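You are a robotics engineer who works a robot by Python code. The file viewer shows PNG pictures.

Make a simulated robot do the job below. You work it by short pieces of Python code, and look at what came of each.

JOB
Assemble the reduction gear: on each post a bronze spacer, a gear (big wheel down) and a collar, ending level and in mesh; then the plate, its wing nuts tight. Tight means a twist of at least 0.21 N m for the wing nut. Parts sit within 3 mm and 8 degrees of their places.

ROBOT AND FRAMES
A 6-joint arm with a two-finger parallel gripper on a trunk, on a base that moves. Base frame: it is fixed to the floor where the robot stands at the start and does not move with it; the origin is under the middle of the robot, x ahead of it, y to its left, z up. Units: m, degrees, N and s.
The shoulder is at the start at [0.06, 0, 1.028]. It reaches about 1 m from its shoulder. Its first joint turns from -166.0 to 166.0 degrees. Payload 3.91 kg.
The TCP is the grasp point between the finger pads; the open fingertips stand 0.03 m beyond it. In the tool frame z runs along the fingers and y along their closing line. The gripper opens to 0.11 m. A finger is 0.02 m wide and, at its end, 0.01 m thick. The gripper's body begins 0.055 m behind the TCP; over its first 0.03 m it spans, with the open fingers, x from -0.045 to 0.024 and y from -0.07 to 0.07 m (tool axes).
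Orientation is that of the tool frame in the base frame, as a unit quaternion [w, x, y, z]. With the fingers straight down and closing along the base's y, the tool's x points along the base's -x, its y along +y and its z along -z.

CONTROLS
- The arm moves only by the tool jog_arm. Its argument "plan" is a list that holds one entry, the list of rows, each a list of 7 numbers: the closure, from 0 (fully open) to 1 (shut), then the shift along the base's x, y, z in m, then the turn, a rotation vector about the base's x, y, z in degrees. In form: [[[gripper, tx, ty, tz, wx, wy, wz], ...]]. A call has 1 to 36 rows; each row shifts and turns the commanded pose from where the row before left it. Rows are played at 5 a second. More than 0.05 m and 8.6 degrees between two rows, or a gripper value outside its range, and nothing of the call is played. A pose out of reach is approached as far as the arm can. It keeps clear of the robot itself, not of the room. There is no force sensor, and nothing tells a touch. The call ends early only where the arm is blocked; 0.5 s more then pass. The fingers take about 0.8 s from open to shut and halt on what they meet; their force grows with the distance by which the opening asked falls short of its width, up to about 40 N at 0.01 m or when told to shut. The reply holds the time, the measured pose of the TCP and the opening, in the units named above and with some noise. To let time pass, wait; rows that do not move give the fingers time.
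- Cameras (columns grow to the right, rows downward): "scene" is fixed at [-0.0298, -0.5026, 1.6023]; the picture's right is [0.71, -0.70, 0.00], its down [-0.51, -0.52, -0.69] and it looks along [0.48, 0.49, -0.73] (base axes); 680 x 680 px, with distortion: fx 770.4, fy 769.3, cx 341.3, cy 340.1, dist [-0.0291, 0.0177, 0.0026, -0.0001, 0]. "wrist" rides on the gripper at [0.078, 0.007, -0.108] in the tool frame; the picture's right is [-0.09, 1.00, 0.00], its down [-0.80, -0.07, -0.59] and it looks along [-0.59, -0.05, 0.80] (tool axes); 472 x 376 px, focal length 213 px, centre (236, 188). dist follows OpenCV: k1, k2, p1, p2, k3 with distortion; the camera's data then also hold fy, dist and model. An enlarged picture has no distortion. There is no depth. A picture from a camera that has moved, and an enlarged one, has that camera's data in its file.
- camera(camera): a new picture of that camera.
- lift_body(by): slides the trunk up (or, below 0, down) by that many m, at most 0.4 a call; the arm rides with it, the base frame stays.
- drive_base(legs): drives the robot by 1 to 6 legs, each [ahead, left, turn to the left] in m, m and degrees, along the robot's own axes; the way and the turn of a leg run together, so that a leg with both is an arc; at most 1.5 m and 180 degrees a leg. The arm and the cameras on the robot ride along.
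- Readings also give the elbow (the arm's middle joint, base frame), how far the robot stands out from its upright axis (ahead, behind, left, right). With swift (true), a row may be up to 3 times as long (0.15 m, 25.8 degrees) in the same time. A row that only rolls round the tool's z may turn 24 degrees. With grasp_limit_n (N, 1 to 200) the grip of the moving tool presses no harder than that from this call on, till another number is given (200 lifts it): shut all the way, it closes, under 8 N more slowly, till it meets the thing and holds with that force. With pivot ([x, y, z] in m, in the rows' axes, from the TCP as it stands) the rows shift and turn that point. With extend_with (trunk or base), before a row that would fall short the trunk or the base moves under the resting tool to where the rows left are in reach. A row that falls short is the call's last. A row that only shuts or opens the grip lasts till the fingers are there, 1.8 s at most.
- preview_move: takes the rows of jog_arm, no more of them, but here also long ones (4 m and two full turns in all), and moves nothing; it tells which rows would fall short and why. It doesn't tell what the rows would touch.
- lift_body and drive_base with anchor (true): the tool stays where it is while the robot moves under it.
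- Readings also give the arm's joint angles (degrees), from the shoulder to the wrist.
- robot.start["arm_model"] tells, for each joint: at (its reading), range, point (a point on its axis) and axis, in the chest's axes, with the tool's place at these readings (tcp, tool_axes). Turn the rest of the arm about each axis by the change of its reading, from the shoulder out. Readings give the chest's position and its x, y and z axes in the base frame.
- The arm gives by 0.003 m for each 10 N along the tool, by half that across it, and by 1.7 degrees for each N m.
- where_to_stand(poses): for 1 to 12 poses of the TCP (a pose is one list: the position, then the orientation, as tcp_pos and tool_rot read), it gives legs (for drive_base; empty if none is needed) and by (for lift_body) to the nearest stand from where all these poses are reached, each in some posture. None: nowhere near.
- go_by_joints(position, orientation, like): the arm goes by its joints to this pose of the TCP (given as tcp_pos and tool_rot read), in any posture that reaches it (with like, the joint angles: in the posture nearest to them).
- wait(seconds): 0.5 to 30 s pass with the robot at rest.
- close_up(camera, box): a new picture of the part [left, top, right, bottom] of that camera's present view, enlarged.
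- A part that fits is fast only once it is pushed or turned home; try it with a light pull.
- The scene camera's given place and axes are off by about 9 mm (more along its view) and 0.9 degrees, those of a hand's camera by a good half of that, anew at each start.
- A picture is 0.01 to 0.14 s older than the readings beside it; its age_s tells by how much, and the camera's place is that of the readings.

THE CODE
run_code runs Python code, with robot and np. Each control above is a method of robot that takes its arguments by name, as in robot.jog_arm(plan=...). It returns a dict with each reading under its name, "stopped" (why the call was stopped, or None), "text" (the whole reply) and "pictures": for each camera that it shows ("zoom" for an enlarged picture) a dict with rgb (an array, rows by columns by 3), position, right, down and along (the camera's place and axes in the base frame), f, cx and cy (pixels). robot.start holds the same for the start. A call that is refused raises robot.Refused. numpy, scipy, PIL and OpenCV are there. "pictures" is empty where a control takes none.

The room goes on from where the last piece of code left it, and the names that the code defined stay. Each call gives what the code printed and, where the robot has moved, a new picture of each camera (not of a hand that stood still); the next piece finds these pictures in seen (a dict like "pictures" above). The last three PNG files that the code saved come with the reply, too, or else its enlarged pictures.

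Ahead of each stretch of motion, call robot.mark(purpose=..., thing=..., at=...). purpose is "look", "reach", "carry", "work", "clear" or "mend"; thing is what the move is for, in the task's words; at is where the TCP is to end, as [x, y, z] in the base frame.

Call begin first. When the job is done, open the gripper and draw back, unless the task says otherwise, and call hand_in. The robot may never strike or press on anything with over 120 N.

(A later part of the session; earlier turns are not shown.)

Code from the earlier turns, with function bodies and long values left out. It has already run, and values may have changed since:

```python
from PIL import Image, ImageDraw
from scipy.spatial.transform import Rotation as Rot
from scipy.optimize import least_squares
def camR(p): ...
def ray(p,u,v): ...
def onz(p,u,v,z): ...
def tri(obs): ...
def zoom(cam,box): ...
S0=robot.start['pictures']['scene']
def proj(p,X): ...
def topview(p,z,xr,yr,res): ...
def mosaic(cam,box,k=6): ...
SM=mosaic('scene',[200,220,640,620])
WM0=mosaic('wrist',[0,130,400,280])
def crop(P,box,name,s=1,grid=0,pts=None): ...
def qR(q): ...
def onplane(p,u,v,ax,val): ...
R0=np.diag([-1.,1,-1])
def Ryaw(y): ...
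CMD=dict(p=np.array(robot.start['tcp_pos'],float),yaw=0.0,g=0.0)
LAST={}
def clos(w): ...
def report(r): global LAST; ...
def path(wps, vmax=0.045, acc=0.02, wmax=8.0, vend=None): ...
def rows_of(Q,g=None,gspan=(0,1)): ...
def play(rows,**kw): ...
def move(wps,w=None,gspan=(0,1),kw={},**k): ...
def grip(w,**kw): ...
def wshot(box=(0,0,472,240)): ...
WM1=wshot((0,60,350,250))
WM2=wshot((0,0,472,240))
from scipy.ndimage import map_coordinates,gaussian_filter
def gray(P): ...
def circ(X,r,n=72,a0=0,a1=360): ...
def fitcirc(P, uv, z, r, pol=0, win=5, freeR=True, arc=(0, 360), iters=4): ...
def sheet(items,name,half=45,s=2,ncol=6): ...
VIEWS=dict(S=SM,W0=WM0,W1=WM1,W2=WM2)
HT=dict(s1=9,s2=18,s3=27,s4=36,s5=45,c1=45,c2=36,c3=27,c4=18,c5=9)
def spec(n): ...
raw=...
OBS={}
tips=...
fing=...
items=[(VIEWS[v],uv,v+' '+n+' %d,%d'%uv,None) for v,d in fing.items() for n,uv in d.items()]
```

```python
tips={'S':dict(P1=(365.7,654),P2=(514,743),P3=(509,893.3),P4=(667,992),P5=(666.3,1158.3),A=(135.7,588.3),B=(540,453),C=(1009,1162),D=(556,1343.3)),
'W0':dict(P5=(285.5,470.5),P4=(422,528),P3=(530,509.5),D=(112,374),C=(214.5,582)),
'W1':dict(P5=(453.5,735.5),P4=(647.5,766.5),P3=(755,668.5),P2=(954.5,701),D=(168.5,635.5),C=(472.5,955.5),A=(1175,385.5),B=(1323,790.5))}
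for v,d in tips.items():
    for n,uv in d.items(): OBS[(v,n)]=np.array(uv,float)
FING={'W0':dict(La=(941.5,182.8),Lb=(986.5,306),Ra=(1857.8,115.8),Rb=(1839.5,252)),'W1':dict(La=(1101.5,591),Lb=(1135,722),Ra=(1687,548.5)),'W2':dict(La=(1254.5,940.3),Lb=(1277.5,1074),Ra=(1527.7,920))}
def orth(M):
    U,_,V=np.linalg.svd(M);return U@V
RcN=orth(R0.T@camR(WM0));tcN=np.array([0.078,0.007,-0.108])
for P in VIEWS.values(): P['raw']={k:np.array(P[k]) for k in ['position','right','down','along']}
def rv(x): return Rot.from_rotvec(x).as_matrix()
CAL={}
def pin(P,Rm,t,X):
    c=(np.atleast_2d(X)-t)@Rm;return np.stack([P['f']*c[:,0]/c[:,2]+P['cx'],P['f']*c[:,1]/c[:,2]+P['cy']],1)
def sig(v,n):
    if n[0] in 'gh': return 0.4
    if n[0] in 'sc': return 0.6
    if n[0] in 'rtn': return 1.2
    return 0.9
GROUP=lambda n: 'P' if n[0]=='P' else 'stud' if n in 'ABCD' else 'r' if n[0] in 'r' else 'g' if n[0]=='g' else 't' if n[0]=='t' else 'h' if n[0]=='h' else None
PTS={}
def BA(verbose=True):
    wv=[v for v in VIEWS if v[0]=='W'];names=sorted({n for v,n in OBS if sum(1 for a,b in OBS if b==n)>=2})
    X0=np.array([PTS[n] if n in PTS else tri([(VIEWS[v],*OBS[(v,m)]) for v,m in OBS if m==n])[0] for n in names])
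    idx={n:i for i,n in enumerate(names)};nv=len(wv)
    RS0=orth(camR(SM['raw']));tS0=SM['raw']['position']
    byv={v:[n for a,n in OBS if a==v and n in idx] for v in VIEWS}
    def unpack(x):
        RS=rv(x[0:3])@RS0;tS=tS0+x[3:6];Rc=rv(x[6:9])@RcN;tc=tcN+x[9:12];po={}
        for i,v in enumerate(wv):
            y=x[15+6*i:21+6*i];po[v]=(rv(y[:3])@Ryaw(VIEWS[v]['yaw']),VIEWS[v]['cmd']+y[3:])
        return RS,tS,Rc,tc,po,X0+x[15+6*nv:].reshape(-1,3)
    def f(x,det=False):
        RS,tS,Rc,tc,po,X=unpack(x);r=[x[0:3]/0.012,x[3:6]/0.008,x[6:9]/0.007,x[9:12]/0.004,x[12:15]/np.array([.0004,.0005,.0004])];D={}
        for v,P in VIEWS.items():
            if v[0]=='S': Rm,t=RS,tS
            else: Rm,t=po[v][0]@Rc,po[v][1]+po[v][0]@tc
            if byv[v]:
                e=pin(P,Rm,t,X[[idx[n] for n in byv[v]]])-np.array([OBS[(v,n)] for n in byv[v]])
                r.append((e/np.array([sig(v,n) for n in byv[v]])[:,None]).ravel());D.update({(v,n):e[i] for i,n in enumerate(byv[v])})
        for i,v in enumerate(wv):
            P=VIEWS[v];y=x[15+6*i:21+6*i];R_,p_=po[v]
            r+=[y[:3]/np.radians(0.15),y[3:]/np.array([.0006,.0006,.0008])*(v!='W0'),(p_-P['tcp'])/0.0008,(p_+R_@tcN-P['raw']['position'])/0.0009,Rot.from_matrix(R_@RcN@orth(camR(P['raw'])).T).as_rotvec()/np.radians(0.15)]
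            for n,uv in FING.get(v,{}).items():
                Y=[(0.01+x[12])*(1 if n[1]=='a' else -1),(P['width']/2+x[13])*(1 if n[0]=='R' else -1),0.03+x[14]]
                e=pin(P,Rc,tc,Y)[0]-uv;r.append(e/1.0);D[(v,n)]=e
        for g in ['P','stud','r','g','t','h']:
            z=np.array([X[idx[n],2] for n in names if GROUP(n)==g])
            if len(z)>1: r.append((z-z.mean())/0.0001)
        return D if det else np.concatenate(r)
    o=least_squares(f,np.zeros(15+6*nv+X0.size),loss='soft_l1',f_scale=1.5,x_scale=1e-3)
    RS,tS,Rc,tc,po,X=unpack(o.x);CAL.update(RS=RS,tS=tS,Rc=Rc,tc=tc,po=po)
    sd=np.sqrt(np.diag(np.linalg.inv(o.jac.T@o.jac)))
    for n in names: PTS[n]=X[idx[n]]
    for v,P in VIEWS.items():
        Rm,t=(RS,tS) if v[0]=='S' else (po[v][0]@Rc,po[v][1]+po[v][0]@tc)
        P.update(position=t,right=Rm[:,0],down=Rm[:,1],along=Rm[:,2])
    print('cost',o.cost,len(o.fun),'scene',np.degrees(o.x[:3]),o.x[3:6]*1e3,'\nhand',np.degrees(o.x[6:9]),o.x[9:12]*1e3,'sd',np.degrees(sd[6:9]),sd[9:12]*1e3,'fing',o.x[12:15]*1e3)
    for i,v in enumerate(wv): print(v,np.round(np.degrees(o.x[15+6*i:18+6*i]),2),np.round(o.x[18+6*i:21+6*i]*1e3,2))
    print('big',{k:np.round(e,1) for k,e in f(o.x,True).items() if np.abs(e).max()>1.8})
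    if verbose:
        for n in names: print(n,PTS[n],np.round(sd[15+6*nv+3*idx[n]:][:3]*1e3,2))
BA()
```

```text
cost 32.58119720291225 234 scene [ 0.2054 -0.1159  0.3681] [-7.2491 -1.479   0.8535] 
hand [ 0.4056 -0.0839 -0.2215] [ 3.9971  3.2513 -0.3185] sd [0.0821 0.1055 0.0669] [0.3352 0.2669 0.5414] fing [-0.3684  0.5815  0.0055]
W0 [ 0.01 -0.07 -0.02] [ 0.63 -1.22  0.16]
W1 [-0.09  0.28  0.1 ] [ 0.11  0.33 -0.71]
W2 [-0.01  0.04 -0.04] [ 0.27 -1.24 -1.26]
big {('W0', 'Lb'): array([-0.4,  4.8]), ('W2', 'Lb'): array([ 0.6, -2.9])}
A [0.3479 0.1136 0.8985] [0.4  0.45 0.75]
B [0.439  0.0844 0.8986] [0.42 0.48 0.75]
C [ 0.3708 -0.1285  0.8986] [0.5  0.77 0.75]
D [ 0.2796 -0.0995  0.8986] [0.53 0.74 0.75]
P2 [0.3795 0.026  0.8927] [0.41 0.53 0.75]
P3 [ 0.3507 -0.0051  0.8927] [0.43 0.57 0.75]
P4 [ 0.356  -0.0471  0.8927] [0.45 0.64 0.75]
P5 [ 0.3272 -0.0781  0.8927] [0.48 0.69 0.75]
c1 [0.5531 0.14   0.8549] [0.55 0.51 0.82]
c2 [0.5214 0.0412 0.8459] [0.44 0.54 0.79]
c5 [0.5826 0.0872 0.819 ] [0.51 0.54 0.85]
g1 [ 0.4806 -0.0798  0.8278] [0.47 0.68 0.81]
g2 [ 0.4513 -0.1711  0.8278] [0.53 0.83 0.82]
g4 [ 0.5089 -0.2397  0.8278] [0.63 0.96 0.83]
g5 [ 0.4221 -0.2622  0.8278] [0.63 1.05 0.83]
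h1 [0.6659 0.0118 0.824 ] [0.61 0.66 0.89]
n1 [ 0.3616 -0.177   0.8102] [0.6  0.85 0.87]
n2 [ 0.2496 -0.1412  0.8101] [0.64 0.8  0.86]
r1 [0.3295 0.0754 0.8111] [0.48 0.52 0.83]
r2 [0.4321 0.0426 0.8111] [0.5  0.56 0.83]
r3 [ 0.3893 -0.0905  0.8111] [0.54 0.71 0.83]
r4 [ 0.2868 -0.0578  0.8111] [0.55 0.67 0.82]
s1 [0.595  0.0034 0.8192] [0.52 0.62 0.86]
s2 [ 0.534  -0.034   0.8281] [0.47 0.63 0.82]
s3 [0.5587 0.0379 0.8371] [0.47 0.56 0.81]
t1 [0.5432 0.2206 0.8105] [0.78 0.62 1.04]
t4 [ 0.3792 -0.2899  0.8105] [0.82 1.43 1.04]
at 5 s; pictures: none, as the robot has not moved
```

```python
for v in FING:
    for k in ['Lb','Rb']: FING[v].pop(k,None)
def BA(verbose=True):
    wv=[v for v in VIEWS if v[0]=='W'];names=sorted({n for v,n in OBS if sum(1 for a,b in OBS if b==n)>=2})
    X0=np.array([PTS[n] if n in PTS else tri([(VIEWS[v],*OBS[(v,m)]) for v,m in OBS if m==n])[0] for n in names])
    idx={n:i for i,n in enumerate(names)};nv=len(wv);B=18
    RS0=orth(camR(SM['raw']));tS0=SM['raw']['position']
    byv={v:[n for a,n in OBS if a==v and n in idx] for v in VIEWS}
    UV={v:np.array([OBS[(v,n)] for n in byv[v]]) for v in VIEWS};SG={v:np.array([sig(v,n) for n in byv[v]])[:,None] for v in VIEWS}
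    RY={v:Ryaw(VIEWS[v]['yaw']) for v in wv};RR={v:orth(camR(VIEWS[v]['raw'])) for v in wv}
    def unpack(x):
        RS=rv(x[0:3])@RS0;tS=tS0+x[3:6];Rc=rv(x[6:9])@RcN;tc=tcN+x[9:12];po={}
        for i,v in enumerate(wv):
            y=x[B+6*i:B+6+6*i];po[v]=(rv(y[:3])@RY[v],VIEWS[v]['cmd']+y[3:])
        return RS,tS,Rc,tc,po,X0+x[B+6*nv:].reshape(-1,3)
    def f(x,det=False):
        RS,tS,Rc,tc,po,X=unpack(x);r=[x[0:3]/0.012,x[3:6]/0.008,x[6:9]/0.007,x[9:12]/0.004,x[12:15]/np.array([.0003,.0005,.0004]),x[15:18]/0.0015];D={}
        for v,P in VIEWS.items():
            if v[0]=='S': Rm,t=RS,tS
            else: Rm,t=po[v][0]@Rc,po[v][1]+po[v][0]@tc
            if byv[v]:
                e=pin(P,Rm,t,X[[idx[n] for n in byv[v]]])-UV[v]
                r.append((e/SG[v]).ravel())
                if det: D.update({(v,n):e[i] for i,n in enumerate(byv[v])})
        for i,v in enumerate(wv):
            P=VIEWS[v];y=x[B+6*i:B+6+6*i];R_,p_=po[v];M=R_@RcN@RR[v].T
            r+=[y[:3]/np.radians(0.15),(y[3:]-x[15:18])/np.array([.0005,.0005,.0006]),(p_-P['tcp'])/0.0007,(p_+R_@tcN-P['raw']['position'])/0.0009,np.array([M[2,1]-M[1,2],M[0,2]-M[2,0],M[1,0]-M[0,1]])/2/np.radians(0.12)]
            for n,uv in FING.get(v,{}).items():
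                Y=[(0.01+x[12])*(1 if n[1]=='a' else -1),(P['width']/2+x[13])*(1 if n[0]=='R' else -1),0.03+x[14]]
                e=pin(P,Rc,tc,Y)[0]-uv;r.append(e/1.0);D[(v,n)]=e
        for g in ['P','stud','r','g','t','h']:
            z=np.array([X[idx[n],2] for n in names if GROUP(n)==g])
            if len(z)>1: r.append((z-z.mean())/0.0001)
        return D if det else np.concatenate(r)
    o=least_squares(f,np.zeros(B+6*nv+X0.size),loss='soft_l1',f_scale=1.5,x_scale=1e-3)
    RS,tS,Rc,tc,po,X=unpack(o.x);CAL.update(RS=RS,tS=tS,Rc=Rc,tc=tc,po=po,off=o.x[15:18].copy(),fing=o.x[12:15].copy())
    sd=np.sqrt(np.diag(np.linalg.inv(o.jac.T@o.jac)))
    for n in names: PTS[n]=X[idx[n]]
    for v,P in VIEWS.items():
        Rm,t=(RS,tS) if v[0]=='S' else (po[v][0]@Rc,po[v][1]+po[v][0]@tc)
        P.update(position=t,right=Rm[:,0],down=Rm[:,1],along=Rm[:,2])
    print('cost %.1f'%o.cost,len(o.fun),'scene',np.degrees(o.x[:3]),o.x[3:6]*1e3,'\nhand',np.degrees(o.x[6:9]),o.x[9:12]*1e3,'sd',np.degrees(sd[6:9]),sd[9:12]*1e3,'fing',o.x[12:15]*1e3,'off',o.x[15:18]*1e3)
    for i,v in enumerate(wv): print(v,np.round(np.degrees(o.x[B+6*i:B+3+6*i]),2),np.round(o.x[B+3+6*i:B+6+6*i]*1e3,2))
    print('big',{k:np.round(e,1) for k,e in f(o.x,True).items() if np.abs(e).max()>1.8})
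    if verbose:
        for n in names: print(n,PTS[n],np.round(sd[B+6*nv+3*idx[n]:][:3]*1e3,2))
BA()
ZT=PTS['g1'][2]-0.018
for n in ['s4','s5','c3']: PTS[n]=onz(SM,*OBS[('S',n)],ZT+HT[n]/1e3);print(n,PTS[n])
PTS['P1']=onz(SM,*OBS[('S','P1')],PTS['P2'][2]);print('P1',PTS['P1'])
pegs={}
for n,a,b in [('k2',(1195,540),(1352,646)),('K2',(1302,676),(1129,860)),('k3',(1036,775),(740,511)),('K1',(1094,411),(1631,380))]:
    pegs[n]=tri([(SM,*a),(WM2,*b)])[0];print(n,pegs[n])
for n,a in [('k1',(839,499)),('K3',(907,173)),('k4',(652,255))]: pegs[n]=onz(SM,*a,pegs['k2'][2]);print(n,pegs[n])
PTS['c4']=onz(SM,991,158,ZT+0.018);print('c4',PTS['c4'])
print([np.linalg.norm(PTS['P%d'%i]-PTS['P%d'%(i+1)]) for i in range(1,5)],[np.linalg.norm(PTS[a]-PTS[b]) for a,b in ['AB','BC','CD','DA']])
```

```text
cost 23.4 229 scene [ 0.1981 -0.1243  0.3984] [-7.2645 -1.9978  0.6307] 
hand [ 0.4072 -0.1002 -0.2448] [ 4.311   3.2031 -0.0983] sd [0.0783 0.0977 0.0673] [0.4447 0.2454 0.5851] fing [0.0052 0.5198 0.0029] off [ 0.3932 -0.8882 -0.8511]
W0 [-0.02 -0.06 -0.01] [ 0.51 -1.1  -0.19]
W1 [-0.1   0.28  0.1 ] [ 0.26  0.1  -1.01]
W2 [-0.    0.03 -0.03] [ 0.45 -1.53 -1.45]
big {}
A [0.3478 0.1135 0.898 ] [0.51 0.52 0.76]
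B [0.439  0.0842 0.8981] [0.52 0.55 0.75]
C [ 0.3709 -0.1288  0.8981] [0.57 0.76 0.75]
D [ 0.2796 -0.0998  0.8981] [0.58 0.74 0.75]
P2 [0.3795 0.0258 0.8922] [0.51 0.58 0.76]
P3 [ 0.3507 -0.0053  0.8922] [0.52 0.6  0.76]
P4 [ 0.356  -0.0473  0.8922] [0.53 0.66 0.76]
P5 [ 0.3272 -0.0783  0.8922] [0.55 0.69 0.76]
c1 [0.553  0.1399 0.8544] [0.61 0.58 0.82]
c2 [0.5214 0.0411 0.8454] [0.52 0.59 0.78]
c5 [0.5825 0.0871 0.8186] [0.57 0.6  0.84]
g1 [ 0.4806 -0.08    0.8273] [0.53 0.69 0.8 ]
g2 [ 0.4514 -0.1713  0.8273] [0.58 0.8  0.81]
g4 [ 0.509  -0.24    0.8274] [0.65 0.91 0.81]
g5 [ 0.4222 -0.2625  0.8273] [0.66 1.   0.81]
h1 [0.6659 0.0117 0.8235] [0.63 0.69 0.87]
n1 [ 0.3617 -0.1773  0.8097] [0.64 0.82 0.85]
n2 [ 0.2496 -0.1415  0.8096] [0.66 0.78 0.84]
r1 [0.3294 0.0752 0.8106] [0.56 0.58 0.81]
r2 [0.4321 0.0424 0.8106] [0.58 0.61 0.81]
r3 [ 0.3894 -0.0908  0.8106] [0.59 0.72 0.81]
r4 [ 0.2868 -0.0581  0.8106] [0.6  0.68 0.81]
s1 [0.595  0.0033 0.8187] [0.56 0.66 0.84]
s2 [ 0.534  -0.0342  0.8277] [0.53 0.66 0.8 ]
s3 [0.5587 0.0378 0.8367] [0.53 0.61 0.8 ]
t1 [0.543  0.2205 0.8101] [0.83 0.69 1.02]
t4 [ 0.3793 -0.2902  0.8101] [0.83 1.39 1.02]
s4 [0.5615 0.1746 0.8453]
s5 [0.6218 0.1184 0.8543]
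c3 [0.6027 0.172  0.8363]
P1 [0.374  0.068  0.8922]
k2 [0.5896 0.0192 0.8143]
K2 [ 0.574  -0.0301  0.8141]
k3 [ 0.5056 -0.0082  0.814 ]
K1 [0.6054 0.0685 0.8145]
k1 [0.5375 0.0904 0.8143]
K3 [0.6377 0.1678 0.8143]
k4 [0.5666 0.1905 0.8143]
c4 [0.6466 0.1456 0.8273]
[np.float64(0.04251722830226996), np.float64(0.04241618486598988), np.float64(0.04239880310845257), np.float64(0.0423060503196839)] [np.float64(0.0957126175214194), np.float64(0.2236207697129984), np.float64(0.09574359566960813), np.float64(0.22387698329560152)]
at 5 s; pictures: none, as the robot has not moved
```

```python
robot.mark(purpose='reach',thing='shortest bronze spacer',at=[0.595,0.0033,0.8427])
r=move([((0.5946,0.0046,0.875),-55,0.02),((0.5946,0.0046,0.8440),-55)],vmax=0.03,acc=0.012,vend=0.006)
def calib(P,off=None):
    P['raw']={k:np.array(P[k]) for k in ['position','right','down','along']}
    if P['cam']=='scene': Rm,t=CAL['RS'],CAL['tS']
    else:
        R_=Ryaw(P['yaw']);p_=P['cmd']+(CAL['off'] if off is None else off);Rm,t=R_@CAL['Rc'],p_+R_@CAL['tc'];P['R']=R_;P['p']=p_
    P.update(position=t,right=Rm[:,0],down=Rm[:,1],along=Rm[:,2]);return P
def sshot(X,half=55):
    u,v=proj(S0,X)[0];u,v=int(u),int(v);return calib(mosaic('scene',[u-half,v-half,u+half,v+half]))
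def toolcam(P):
    T=dict(P);Rm=CAL['Rc'];T.update(position=CAL['tc'],right=Rm[:,0],down=Rm[:,1],along=Rm[:,2]);return T
WM3=calib(wshot((160,90,310,240)))
crop(WM3,[0,0,900,900],'a.png',grid=100,pts=proj(WM3,circ(PTS['s1'],0.007)))
S_=sshot([0.595,0.003,0.82]);crop(S_,[0,0,660,660],'b.png',grid=100)
```

```text
t 6.7 cmd [0.5946 0.0046 0.844 ] yaw -55.0 err mm [ 0.2 -0.8 -1.6] rot err [ 0.15  0.05 -0.03] w 0.032 stopped None
  joints [-7.3, 51.7, 0.0, 82.4, 0.0, 45.9, 62.3] chest [0.0015, -0.001, 1.029]
at 7 s; pictures: scene, wrist, a.png, b.png
```

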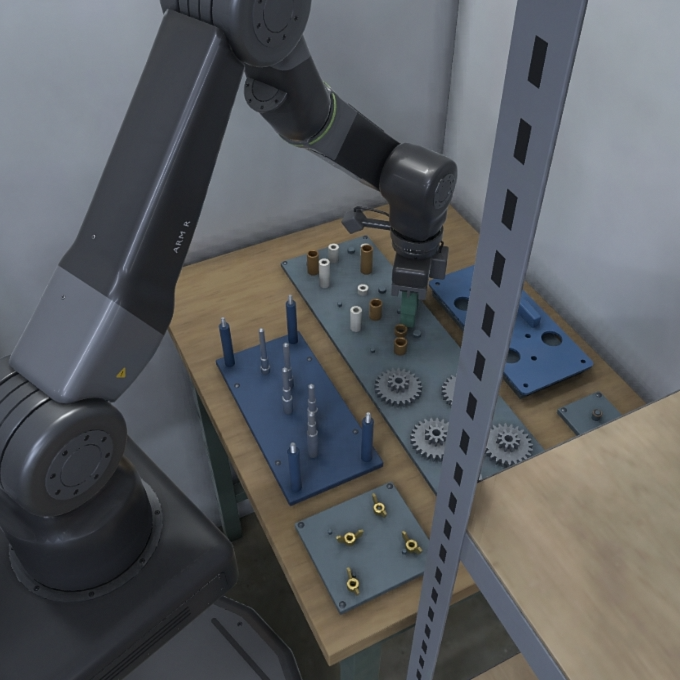

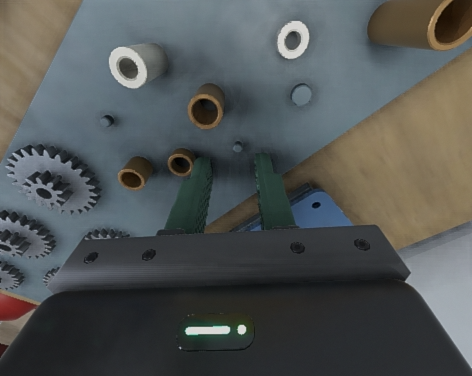

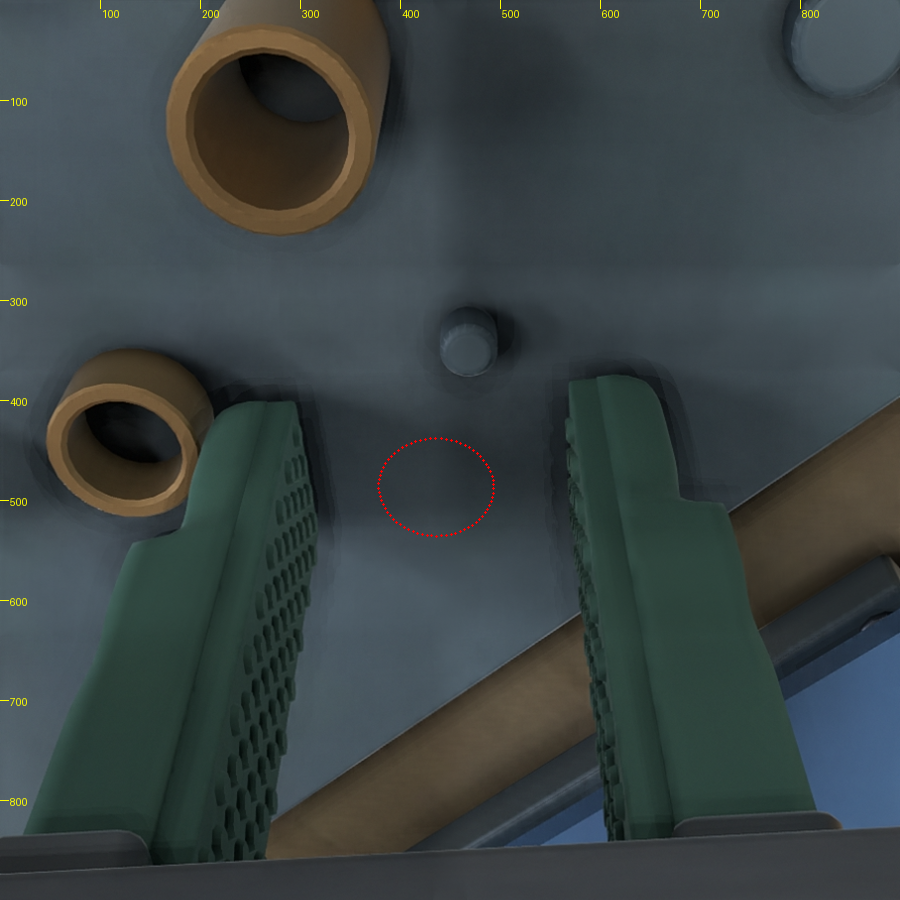

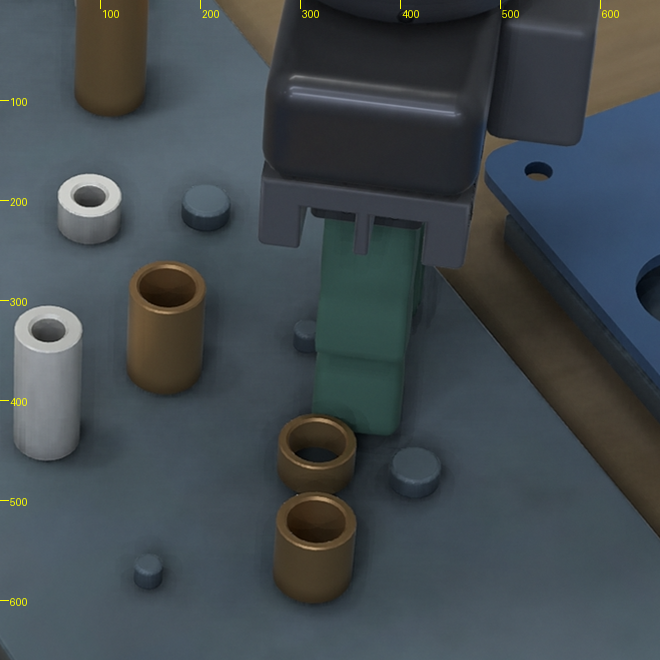

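```python
sv=dict(CMD);CMD['p']=np.array([0.609,0.002,0.905])
print(np.array(rows_of(path([((0.5946,0.0046,0.875),-55,0.02),((0.5946,0.0046,0.8440),-55)],vmax=0.03,acc=0.012,vend=0.006))))
CMD.update(sv)
print(LAST['text'])
WM3=calib(wshot((0,0,472,240)))
def addview(v,P,names,win=7,fing=None):
    VIEWS[v]=P;items=[]
    for n in names:
        X=PTS[n];uv=proj(P,X)[0];z,r_,pol=spec(n)
        c,rr,res,Y=fitcirc(P,uv,X[2],RAD.get(n[0],r_),pol,win=win)
        c,rr,res,Y=fitcirc(P,c,X[2],RAD.get(n[0],r_),pol,win=4)
        print(v,n,np.round(c,1),np.round(c-uv,1),'r %.2f res %.2f'%(rr*1e3,res),'d mm',np.round((Y-X)[:2]*1e3,2))
        if res<0.5: OBS[(v,n)]=c
        items.append((P,c,v+n,proj(P,circ(Y,rr))))
    return items
RAD=dict(s=0.0069,c=0.0041,g=0.0053,r=0.004,t=0.004,n=0.004,h=0.0035)
it=addview('W3',WM3,['s2','s3','c2','c5','g1','h1','g2'])
c,rr,res,Y=fitcirc(WM3,(960+123,540+450),PTS['s1'][2],0.0069,1,win=8);print(c,rr,res,Y)
c2,rr,res,Y2=fitcirc(S_,(317,440),PTS['s1'][2],0.0069,1,win=8);print(c2,rr,res,Y2)
print(tri([(WM3,*c),(S_,*c2)]))
OBS[('W3','sX')]=c;VIEWS['S3']=S_;OBS[('S3','sX')]=c2
FING['W3']=dict(FING['W2'])
BA(False);print(PTS['sX'],PTS['s1'],PTS['s2'])
crop(WM3,[600,400,1800,1300],'a.png')
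```

```text
[[ 0.7091 -0.0024  0.0004 -0.0049  0.      0.      0.    ]
 [ 0.7091 -0.0065  0.0012 -0.0144  0.      0.     -0.    ]
 [ 0.7091 -0.0046  0.0008 -0.0178  0.      0.      0.    ]
 [ 0.7091 -0.0009  0.0002 -0.0131  0.      0.      0.    ]
 [ 0.7091  0.      0.     -0.008   0.      0.      0.    ]
 [ 0.7091  0.      0.     -0.0028  0.      0.      0.    ]]
time: 6.7
tcp_pos: [0.5948, 0.0038, 0.8424]
tool_rot: [-0.001, 0.462, 0.887, 0.001]
width: 0.032
joint angles: [-7.3, 51.7, 0.0, 82.4, 0.0, 45.9, 62.3]
elbow: [0.3662, 0.0402, 1.3348]
joints allow a turn about the tool's z of: [110.0, -230.0]
trunk travel left (down, up): [-0.443, 0.097]
robot x, y, heading: [0.0007, 0.0019, -0.3]
stands out: [0.655, 0.28, 0.28, 0.28]
chest position: [0.0015, -0.001, 1.029]
chest axes: [[1.0, 0.0, -0.0016], [0.0, 1.0, -0.0002], [0.0016, 0.0002, 1.0]]
W3 s2 [ 788.9 1079.6] [3.8 0.5] r 6.83 res 0.21 d mm [0.4  0.15]
W3 s3 [1231.1  674. ] [4.1 0.9] r 6.83 res 0.25 d mm [0.34 0.11]
W3 c2 [772.  411.2] [5.6 1.6] r 4.06 res 0.03 d mm [0.38 0.1 ]
W3 c5 [1758.3  243.3] [3.5 1.3] r 4.05 res 0.01 d mm [0.32 0.08]
W3 g1 [ 263.9 1160.8] [4.5 0.2] r 5.32 res 0.02 d mm [0.49 0.25]
W3 h1 [1896.5 1231.1] [ 2.1 -0.2] r 3.51 res 0.02 d mm [0.21 0.17]
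W3 g2 [  22.5 1489. ] [-3.1  1.9] r 6.05 res 0.54 d mm [-0.44 -0.8 ]
[1084.536   991.4428] 0.006815851459017522 0.026552865481488334 [ 0.5603 -0.0111  0.8187]
[316.5225 441.6264] 0.006876456072715115 0.23898140878075214 [ 0.5599 -0.0113  0.8187]
(array([ 0.5602, -0.0112,  0.8185]), [np.float64(0.0001473141150180219), np.float64(0.00014731411501797505)])
cost 26.2 264 scene [ 0.1982 -0.1166  0.3958] [-7.4579 -2.6252  0.9971] 
hand [ 0.4012 -0.1121 -0.2418] [ 4.3624  3.2    -0.129 ] sd [0.0716 0.0906 0.0622] [0.4206 0.2166 0.5438] fing [-0.0001  0.5374  0.0039] off [ 0.4466 -1.0076 -1.0504]
W0 [-0.01 -0.05 -0.01] [ 0.49 -1.14 -0.31]
W1 [-0.09  0.3   0.11] [ 0.32  0.05 -1.19]
W2 [ 0.    0.02 -0.02] [ 0.71 -1.66 -1.75]
W3 [ 0.01  0.01 -0.01] [ 0.32 -1.1  -1.09]
big {}
[ 0.5603 -0.0115  0.8182] [0.5954 0.0031 0.8183] [ 0.5343 -0.0344  0.8272]
at 7 s; pictures: a.png
```

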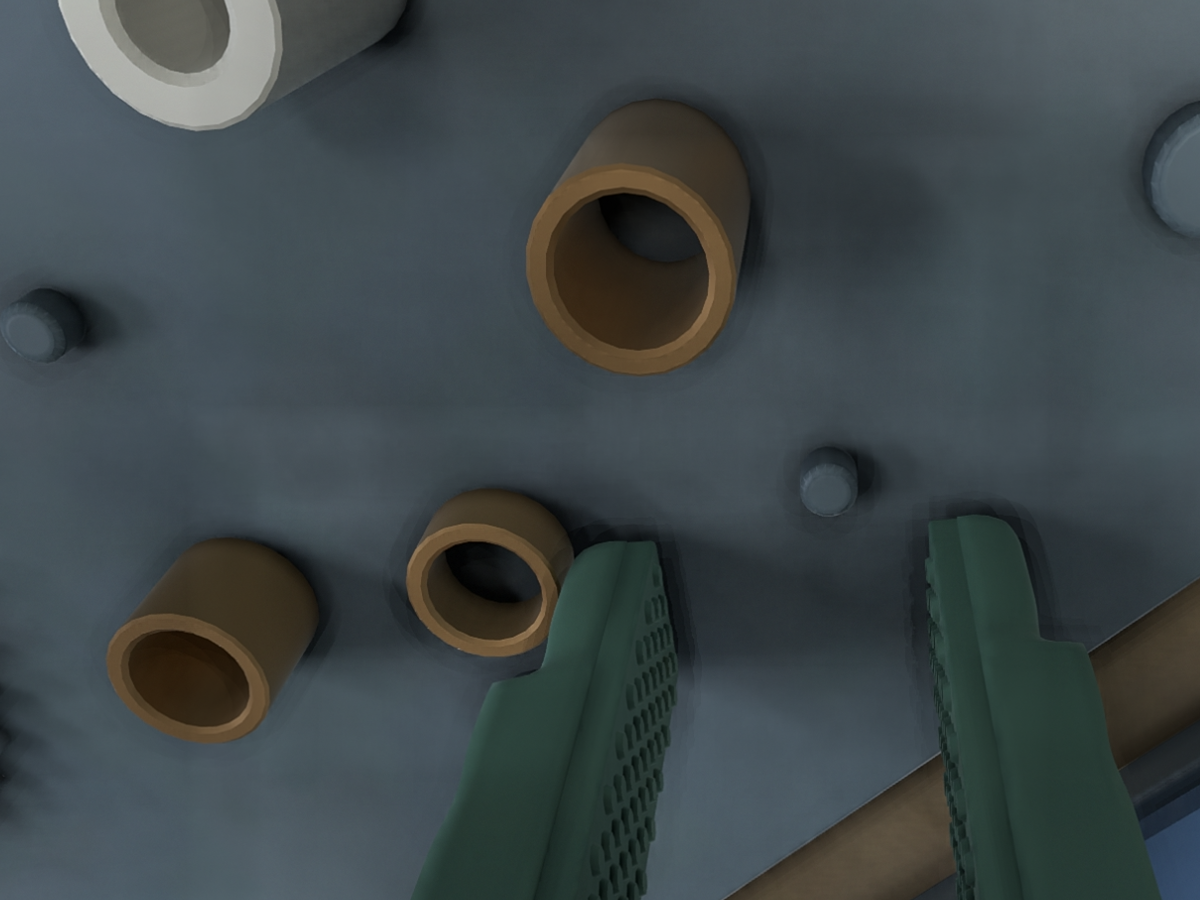

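```python
PTS['s1']=PTS['sX'].copy();PTS['s1o']=None;del PTS['s1o']
for v in list(VIEWS):
    if (v,'s1') in OBS: OBS[(v,'sO')]=OBS.pop((v,'s1'))
ZT=PTS['g1'][2]-0.018
ONTRAY=set(list(HT)+['g1','g2','g3','g4','g5'])
PTS['g3']=onz(WM2,*OBS[('W2','g3')],PTS['g1'][2])
def obst(skip):
    o=[(n,PTS[n][:2],0.009 if n[0]=='s' else 0.008,ZT+HT[n]/1e3) for n in HT if n in ONTRAY and n!=skip]
    o+=[(n,PTS[n][:2],0.0325,ZT+0.009) for n in ONTRAY if n[0]=='g' and n!=skip]+[(n+'p',PTS[n][:2],0.015,ZT+0.018) for n in ONTRAY if n[0]=='g' and n!=skip]
    o+=[(n,p[:2],0.006 if n[0]=='K' else 0.003,ZT+0.005) for n,p in pegs.items()]
    return o
def clearance(C,yaw,w,ztip,obs,wmin=0.016):
    R=Ryaw(yaw)[:2,:2];best=(9,None)
    for n,p,r_,zt in obs:
        if zt<ztip-0.001: continue
        x,y=np.abs(R.T@(p-C[:2]));th=0.010 if zt-ztip<0.022 else 0.016
        d=np.hypot(max(x-0.010,0),max(y-(w/2+th),0,wmin/2-y))-r_
        if d<best[0]: best=(d,n)
    return best
for y in range(-110,30,10): print(y,clearance(PTS['s1'],y,0.028,ZT+0.003,obst('s1')))
```

```text
-110 (np.float64(-0.0032351425430799993), 'K2')
-100 (np.float64(-8.929477547701611e-05), 'K2')
-90 (np.float64(0.0025731142650841643), 'K2')
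-80 (np.float64(0.0007731574009914831), 's2')
-70 (np.float64(-0.00036345292528635643), 's2')
-60 (np.float64(0.0009264192081647974), 's2')
-50 (np.float64(0.0016035791088804489), 's2')
-40 (np.float64(0.001229326768628686), 's2')
-30 (np.float64(-0.00012666210707665618), 's2')
-20 (np.float64(0.00015767798455280924), 's2')
-10 (np.float64(0.0007242089326869247), 'K2')
0 (np.float64(-0.0022927343477280177), 'K2')
10 (np.float64(-0.005726165958776142), 'K2')
20 (np.float64(-0.006), 'K2')
at 7 s; pictures: none, as the robot has not moved
```

```python
OFF=np.array([0.0004,-0.0012,-0.0012])
T=np.r_[PTS['s1'][:2],ZT+0.003+0.03];C=T-OFF
robot.mark(purpose='mend',thing='shortest bronze spacer',at=T.tolist())
r=move([(CMD['p']+[0.001,0.001,0.028],-55,0.012),(C+[0,0,0.028],-88,0.012),(C,-88)],w=0.028,gspan=(0.1,0.5),vmax=0.022,acc=0.012,vend=0.005)
WM4=calib(wshot((160,90,310,240)),OFF)
crop(WM4,[0,0,900,900],'a.png',grid=100,pts=proj(WM4,circ(PTS['s1'],0.0069)))
```

```text
t 9.2 cmd [ 0.5599 -0.0103  0.843 ] yaw -88.0 err mm [-0.2 -0.7 -2. ] rot err [-0.    0.16  0.11] w 0.0281 stopped None
  joints [-6.2, 48.9, 0.0, 89.0, 0.1, 42.1, 94.0] chest [0.0014, -0.0011, 1.029]
at 9 s; pictures: scene, wrist, a.png
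```

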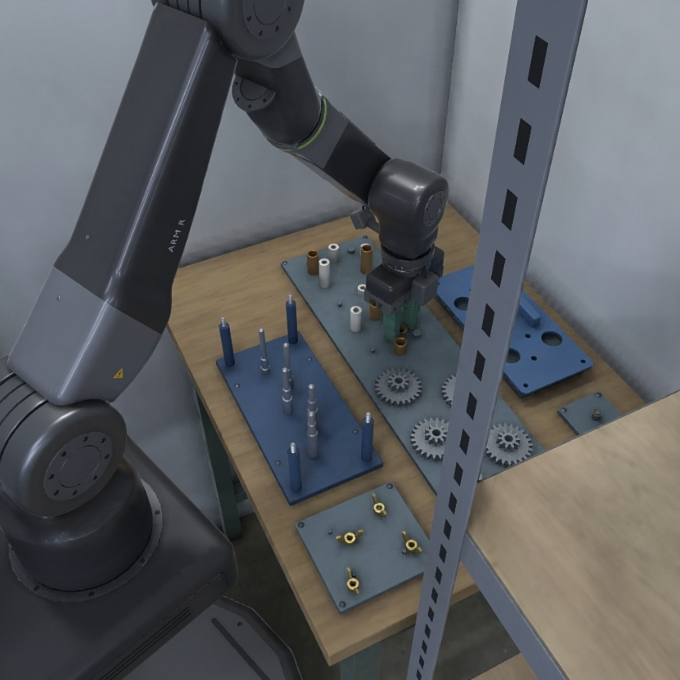

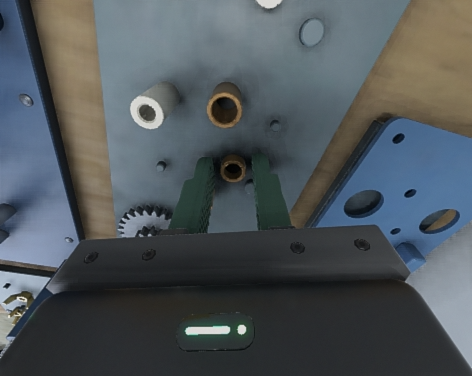

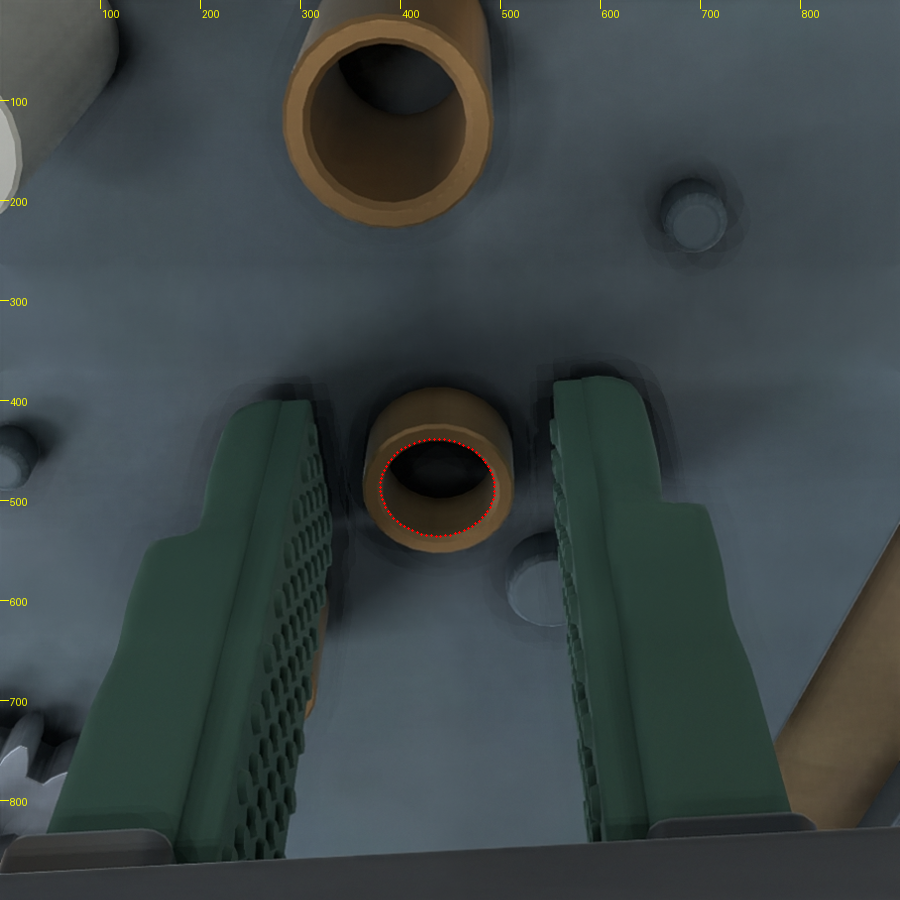

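```python
WM4=calib(wshot((0,0,472,245)),OFF)
for v in list(VIEWS):
    if (v,'sX') in OBS: OBS[(v,'s1')]=OBS.pop((v,'sX'))
it=addview('W4',WM4,['s1','s3','c2','h1','r2','r3'])
sheet(it,'a.png',half=100,s=1)
BA(False)
r=grip(0,grasp_limit_n=20)
WG=calib(wshot((190,140,280,210)),OFF);crop(WG,[0,0,540,420],'b.png',s=2,grid=50)
```

```text
W4 s1 [1398.1 1029.3] [0.9 0.7] r 6.79 res 0.01 d mm [ 0.11 -0.1 ]
W4 s3 [1343.5  664.9] [-1.9  3.3] r 7.10 res 0.55 d mm [-0.19 -0.27]
W4 c2 [884.2 678.4] [6.4 2.7] r 4.03 res 0.01 d mm [ 0.45 -0.24]
W4 h1 [2390.2  831.5] [-5.3  4.4] r 3.52 res 0.01 d mm [-0.35 -0.47]
W4 r2 [157.6 599.5] [ 8.4 -0.7] r 3.95 res 0.34 d mm [0.93 0.03]
W4 r3 [ 414.4 1438.7] [ 3.  -5.3] r 4.01 res 0.29 d mm [1.21 1.3 ]
cost 30.2 289 scene [ 0.1961 -0.1062  0.386 ] [-7.7551 -2.8976  1.2254] 
hand [ 0.3973 -0.1184 -0.2406] [ 4.4348  3.1929 -0.1488] sd [0.0688 0.0805 0.0616] [0.3876 0.2082 0.5364] fing [0.042  0.5436 0.0046] off [ 0.3786 -1.0372 -1.1119]
W0 [-0.01 -0.04 -0.03] [ 0.41 -1.13 -0.38]
W1 [-0.08  0.31  0.1 ] [ 0.25 -0.01 -1.33]
W2 [ 0.    0.03 -0.03] [ 0.69 -1.84 -1.97]
W3 [ 0.01  0.02 -0.01] [ 0.29 -1.28 -1.34]
W4 [-0.04  0.06  0.13] [ 0.31 -0.87 -0.76]
big {}
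t 10.1 cmd [ 0.5599 -0.0103  0.843 ] yaw -88.0 err mm [-0.4 -1.  -2.1] rot err [0.08 0.24 0.11] w 0.0173 stopped None
  joints [-6.2, 48.9, 0.0, 89.0, 0.1, 42.2, 94.0] chest [0.0013, -0.0011, 1.029]
at 10 s; pictures: scene, wrist, a.png, b.png
```

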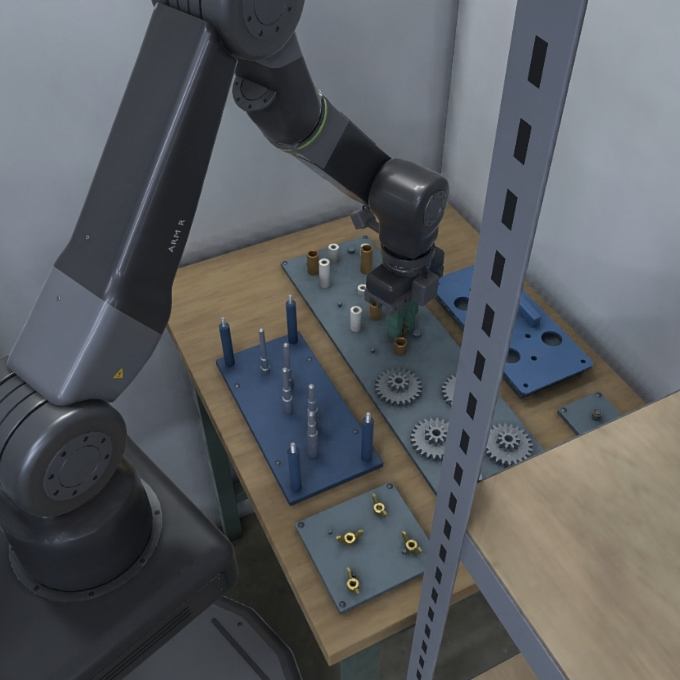

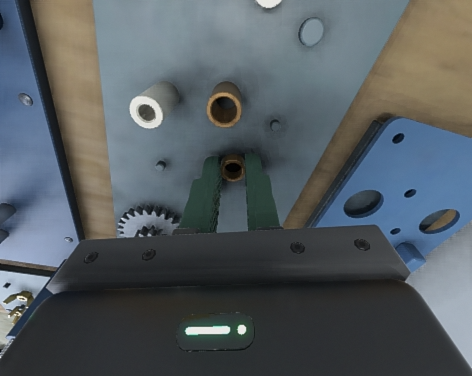

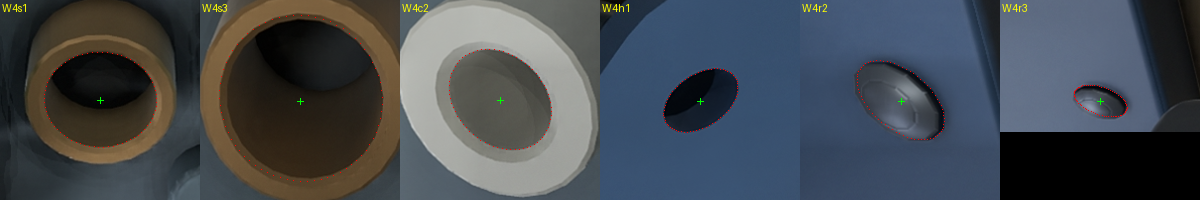

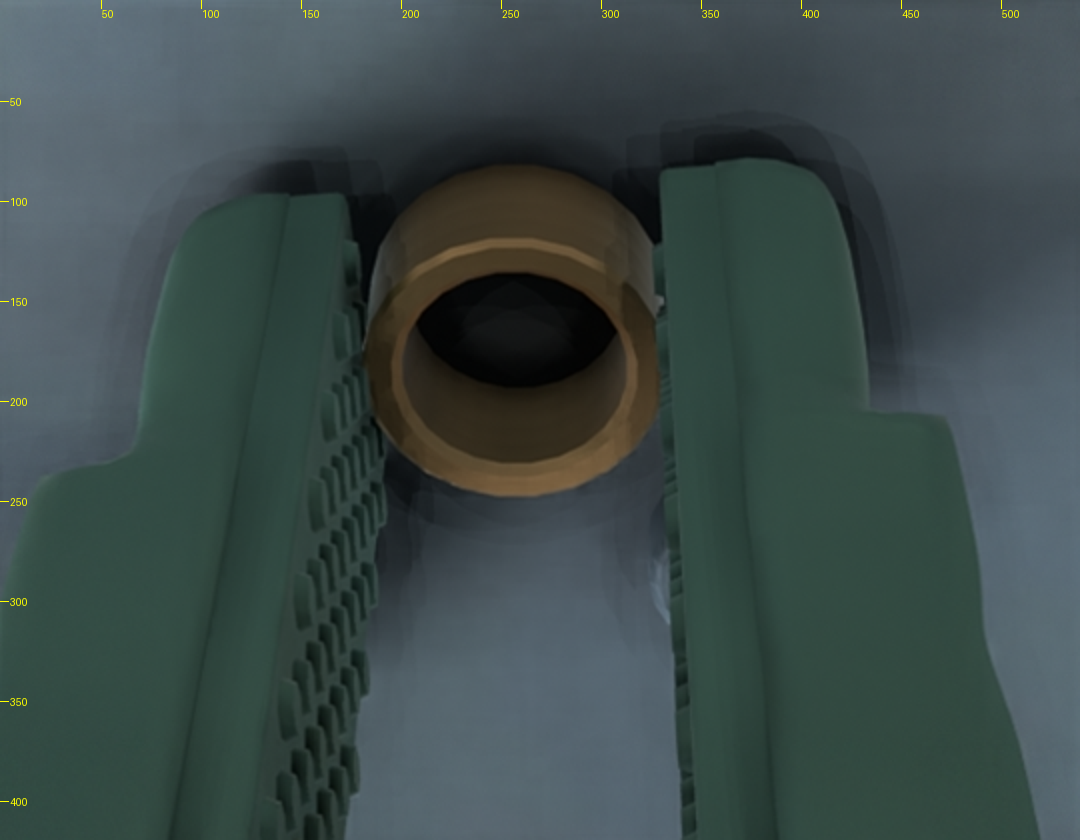

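```python
PTS['P1']=onz(SM,*OBS[('S','P1')],PTS['P2'][2]);ZT=PTS['g1'][2]-0.018;print(PTS['P1'],ZT)
ONTRAY.discard('s1')
T=np.r_[PTS['P1'][:2],PTS['P1'][2]+0.033+0.008];C=T-OFF
robot.mark(purpose='carry',thing='shortest bronze spacer',at=[T[0],T[1],0.843])
p0=CMD['p']
r=move([((p0[0],p0[1],0.965),-88,0.07),((C[0],C[1],0.965),-88,0.03),(C,-88)],vend=0.01)
WM5=calib(wshot((0,0,472,245)),OFF)
crop(WM5,[900,300,1900,1400],'a.png',grid=100,pts=proj(WM5,[PTS[n] for n in ['P1','P2','P3','P4','P5','A','B']]))
S5=sshot(PTS['P1']);crop(S5,[0,0,660,660],'b.png',grid=100)
```

```text
[0.374  0.0678 0.8917] 0.808582008789632
t 12.6 cmd [0.3736 0.069  0.9339] yaw -88.0 err mm [ 0.2 -0.2  0.3] rot err [0.08 0.24 0.11] w 0.0174 stopped None
  joints [-24.0, 22.3, 0.0, 116.8, 0.2, 41.1, 111.8] chest [0.0006, 0.0004, 1.0277]
at 13 s; pictures: scene, wrist, a.png, b.png
```

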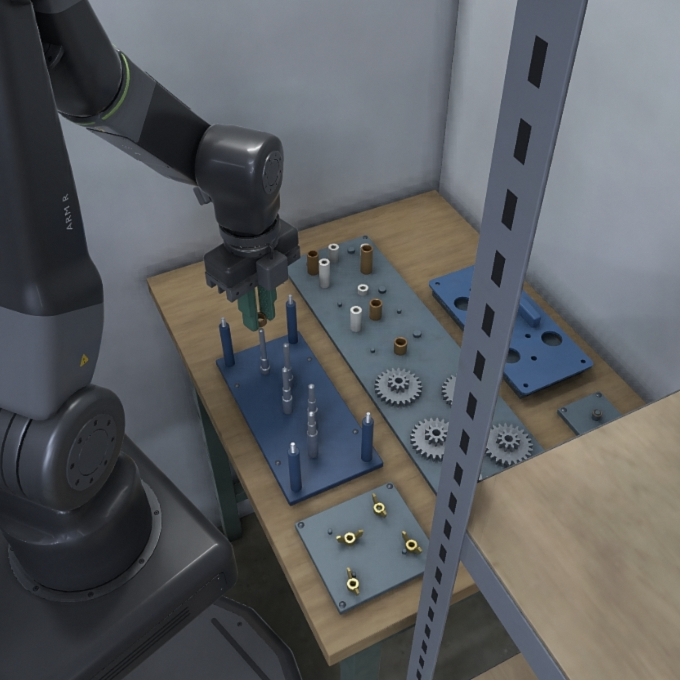

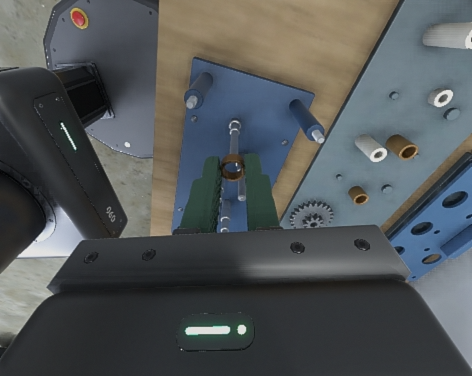

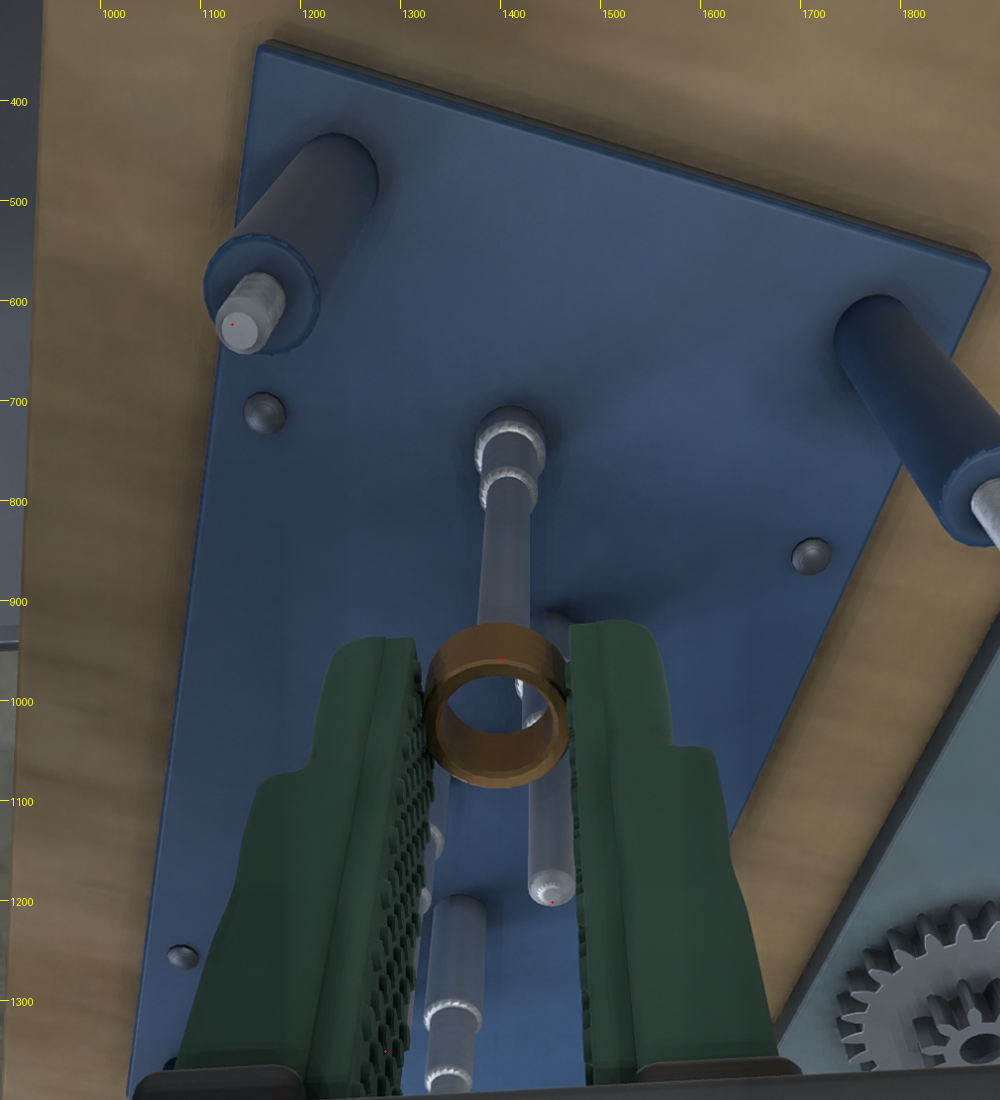

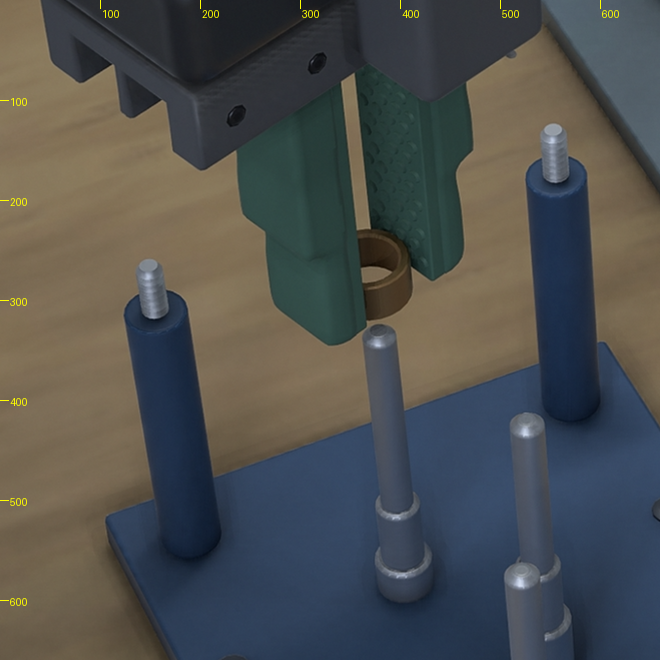

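```python
for v in VIEWS:
    if v[0]=='W':
        P=VIEWS[v];Rr=orth(camR(P['raw']))@RcN.T
        print(v,'cam-tcp in tool',np.round(Rr.T@(P['raw']['position']-P['tcp'])*1e3,1),'tcp-cmd',np.round((P['tcp']-P['cmd'])*1e3,1),'BA-tcp',np.round((CAL['po'][v][1]-P['tcp'])*1e3,1))
it=addview('W5',WM5,['r1','r2','r4','c2','s3','s2','g1','c5','h1'],win=9)
def addflat(v,n,uv,r_):
    P=VIEWS[v];c,rr,res,Y=fitcirc(P,uv,PTS[n][2],r_,-1,win=5);print(v,n,c,rr,res);OBS[(v,n)]=c
    return (P,c,v+n,proj(P,circ(Y,rr)))
it.append(addflat('W5','A',(1139,629),0.002))
it.append(addflat('W5','B',proj(WM5,PTS['B'])[0],0.002))
it.append((WM5,(1453,1194),'P2',None))
sheet(it,'a.png',half=50,s=2)
```

```text
W0 cam-tcp in tool [  77.5    6.  -106.5] tcp-cmd [0. 0. 0.] BA-tcp [ 0.4 -1.1 -0.4]
W1 cam-tcp in tool [  76.5    7.6 -108.8] tcp-cmd [ 0.1 -0.6 -0.9] BA-tcp [ 0.2  0.6 -0.4]
W2 cam-tcp in tool [  75.2    6.5 -107.8] tcp-cmd [ 0.  -0.8 -1.6] BA-tcp [ 0.7 -1.  -0.4]
W3 cam-tcp in tool [  76.3    7.2 -107.7] tcp-cmd [ 0.2 -0.8 -1.6] BA-tcp [ 0.1 -0.5  0.3]
W4 cam-tcp in tool [  76.7    7.7 -109.2] tcp-cmd [-0.2 -0.7 -2. ] BA-tcp [ 0.5 -0.2  1.3]
W5 r1 [1165.2  712.4] [6.  0.1] r 3.88 res 0.25 d mm [ 1.08 -0.07]
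W5 r2 [1712.1  857.1] [-1.5  1.4] r 3.78 res 0.28 d mm [-0.27 -0.28]
W5 r4 [1083.6 1257.5] [ 4.9 -6. ] r 3.67 res 0.56 d mm [1.61 1.9 ]
W5 c2 [2269.3  928.8] [-10.2   1.1] r 4.00 res 0.00 d mm [-1.65 -0.14]
W5 s3 [2451.3  914. ] [-11.8   2. ] r 6.77 res 0.04 d mm [-1.91 -0.29]
W5 s2 [2165.8 1196.7] [-7. -2.] r 6.75 res 0.02 d mm [-1.67  0.64]
W5 g1 [1881.8 1348.4] [-3.9 -4.5] r 5.21 res 0.02 d mm [-1.19  1.58]
W5 c5 [2658.1  589.9] [-15.1   7.3] r 4.01 res 0.02 d mm [-1.85 -1.04]
W5 h1 [2923.6  974.3] [-6.2 -4.6] r 3.98 res 0.42 d mm [-1.83  1.1 ]
W5 A [1139.298   630.3293] 0.0019258897951070122 0.017694017223373784
W5 B [1926.5859  843.4721] 0.001966038512405488 0.1780766398101461
at 13 s; pictures: a.png
```

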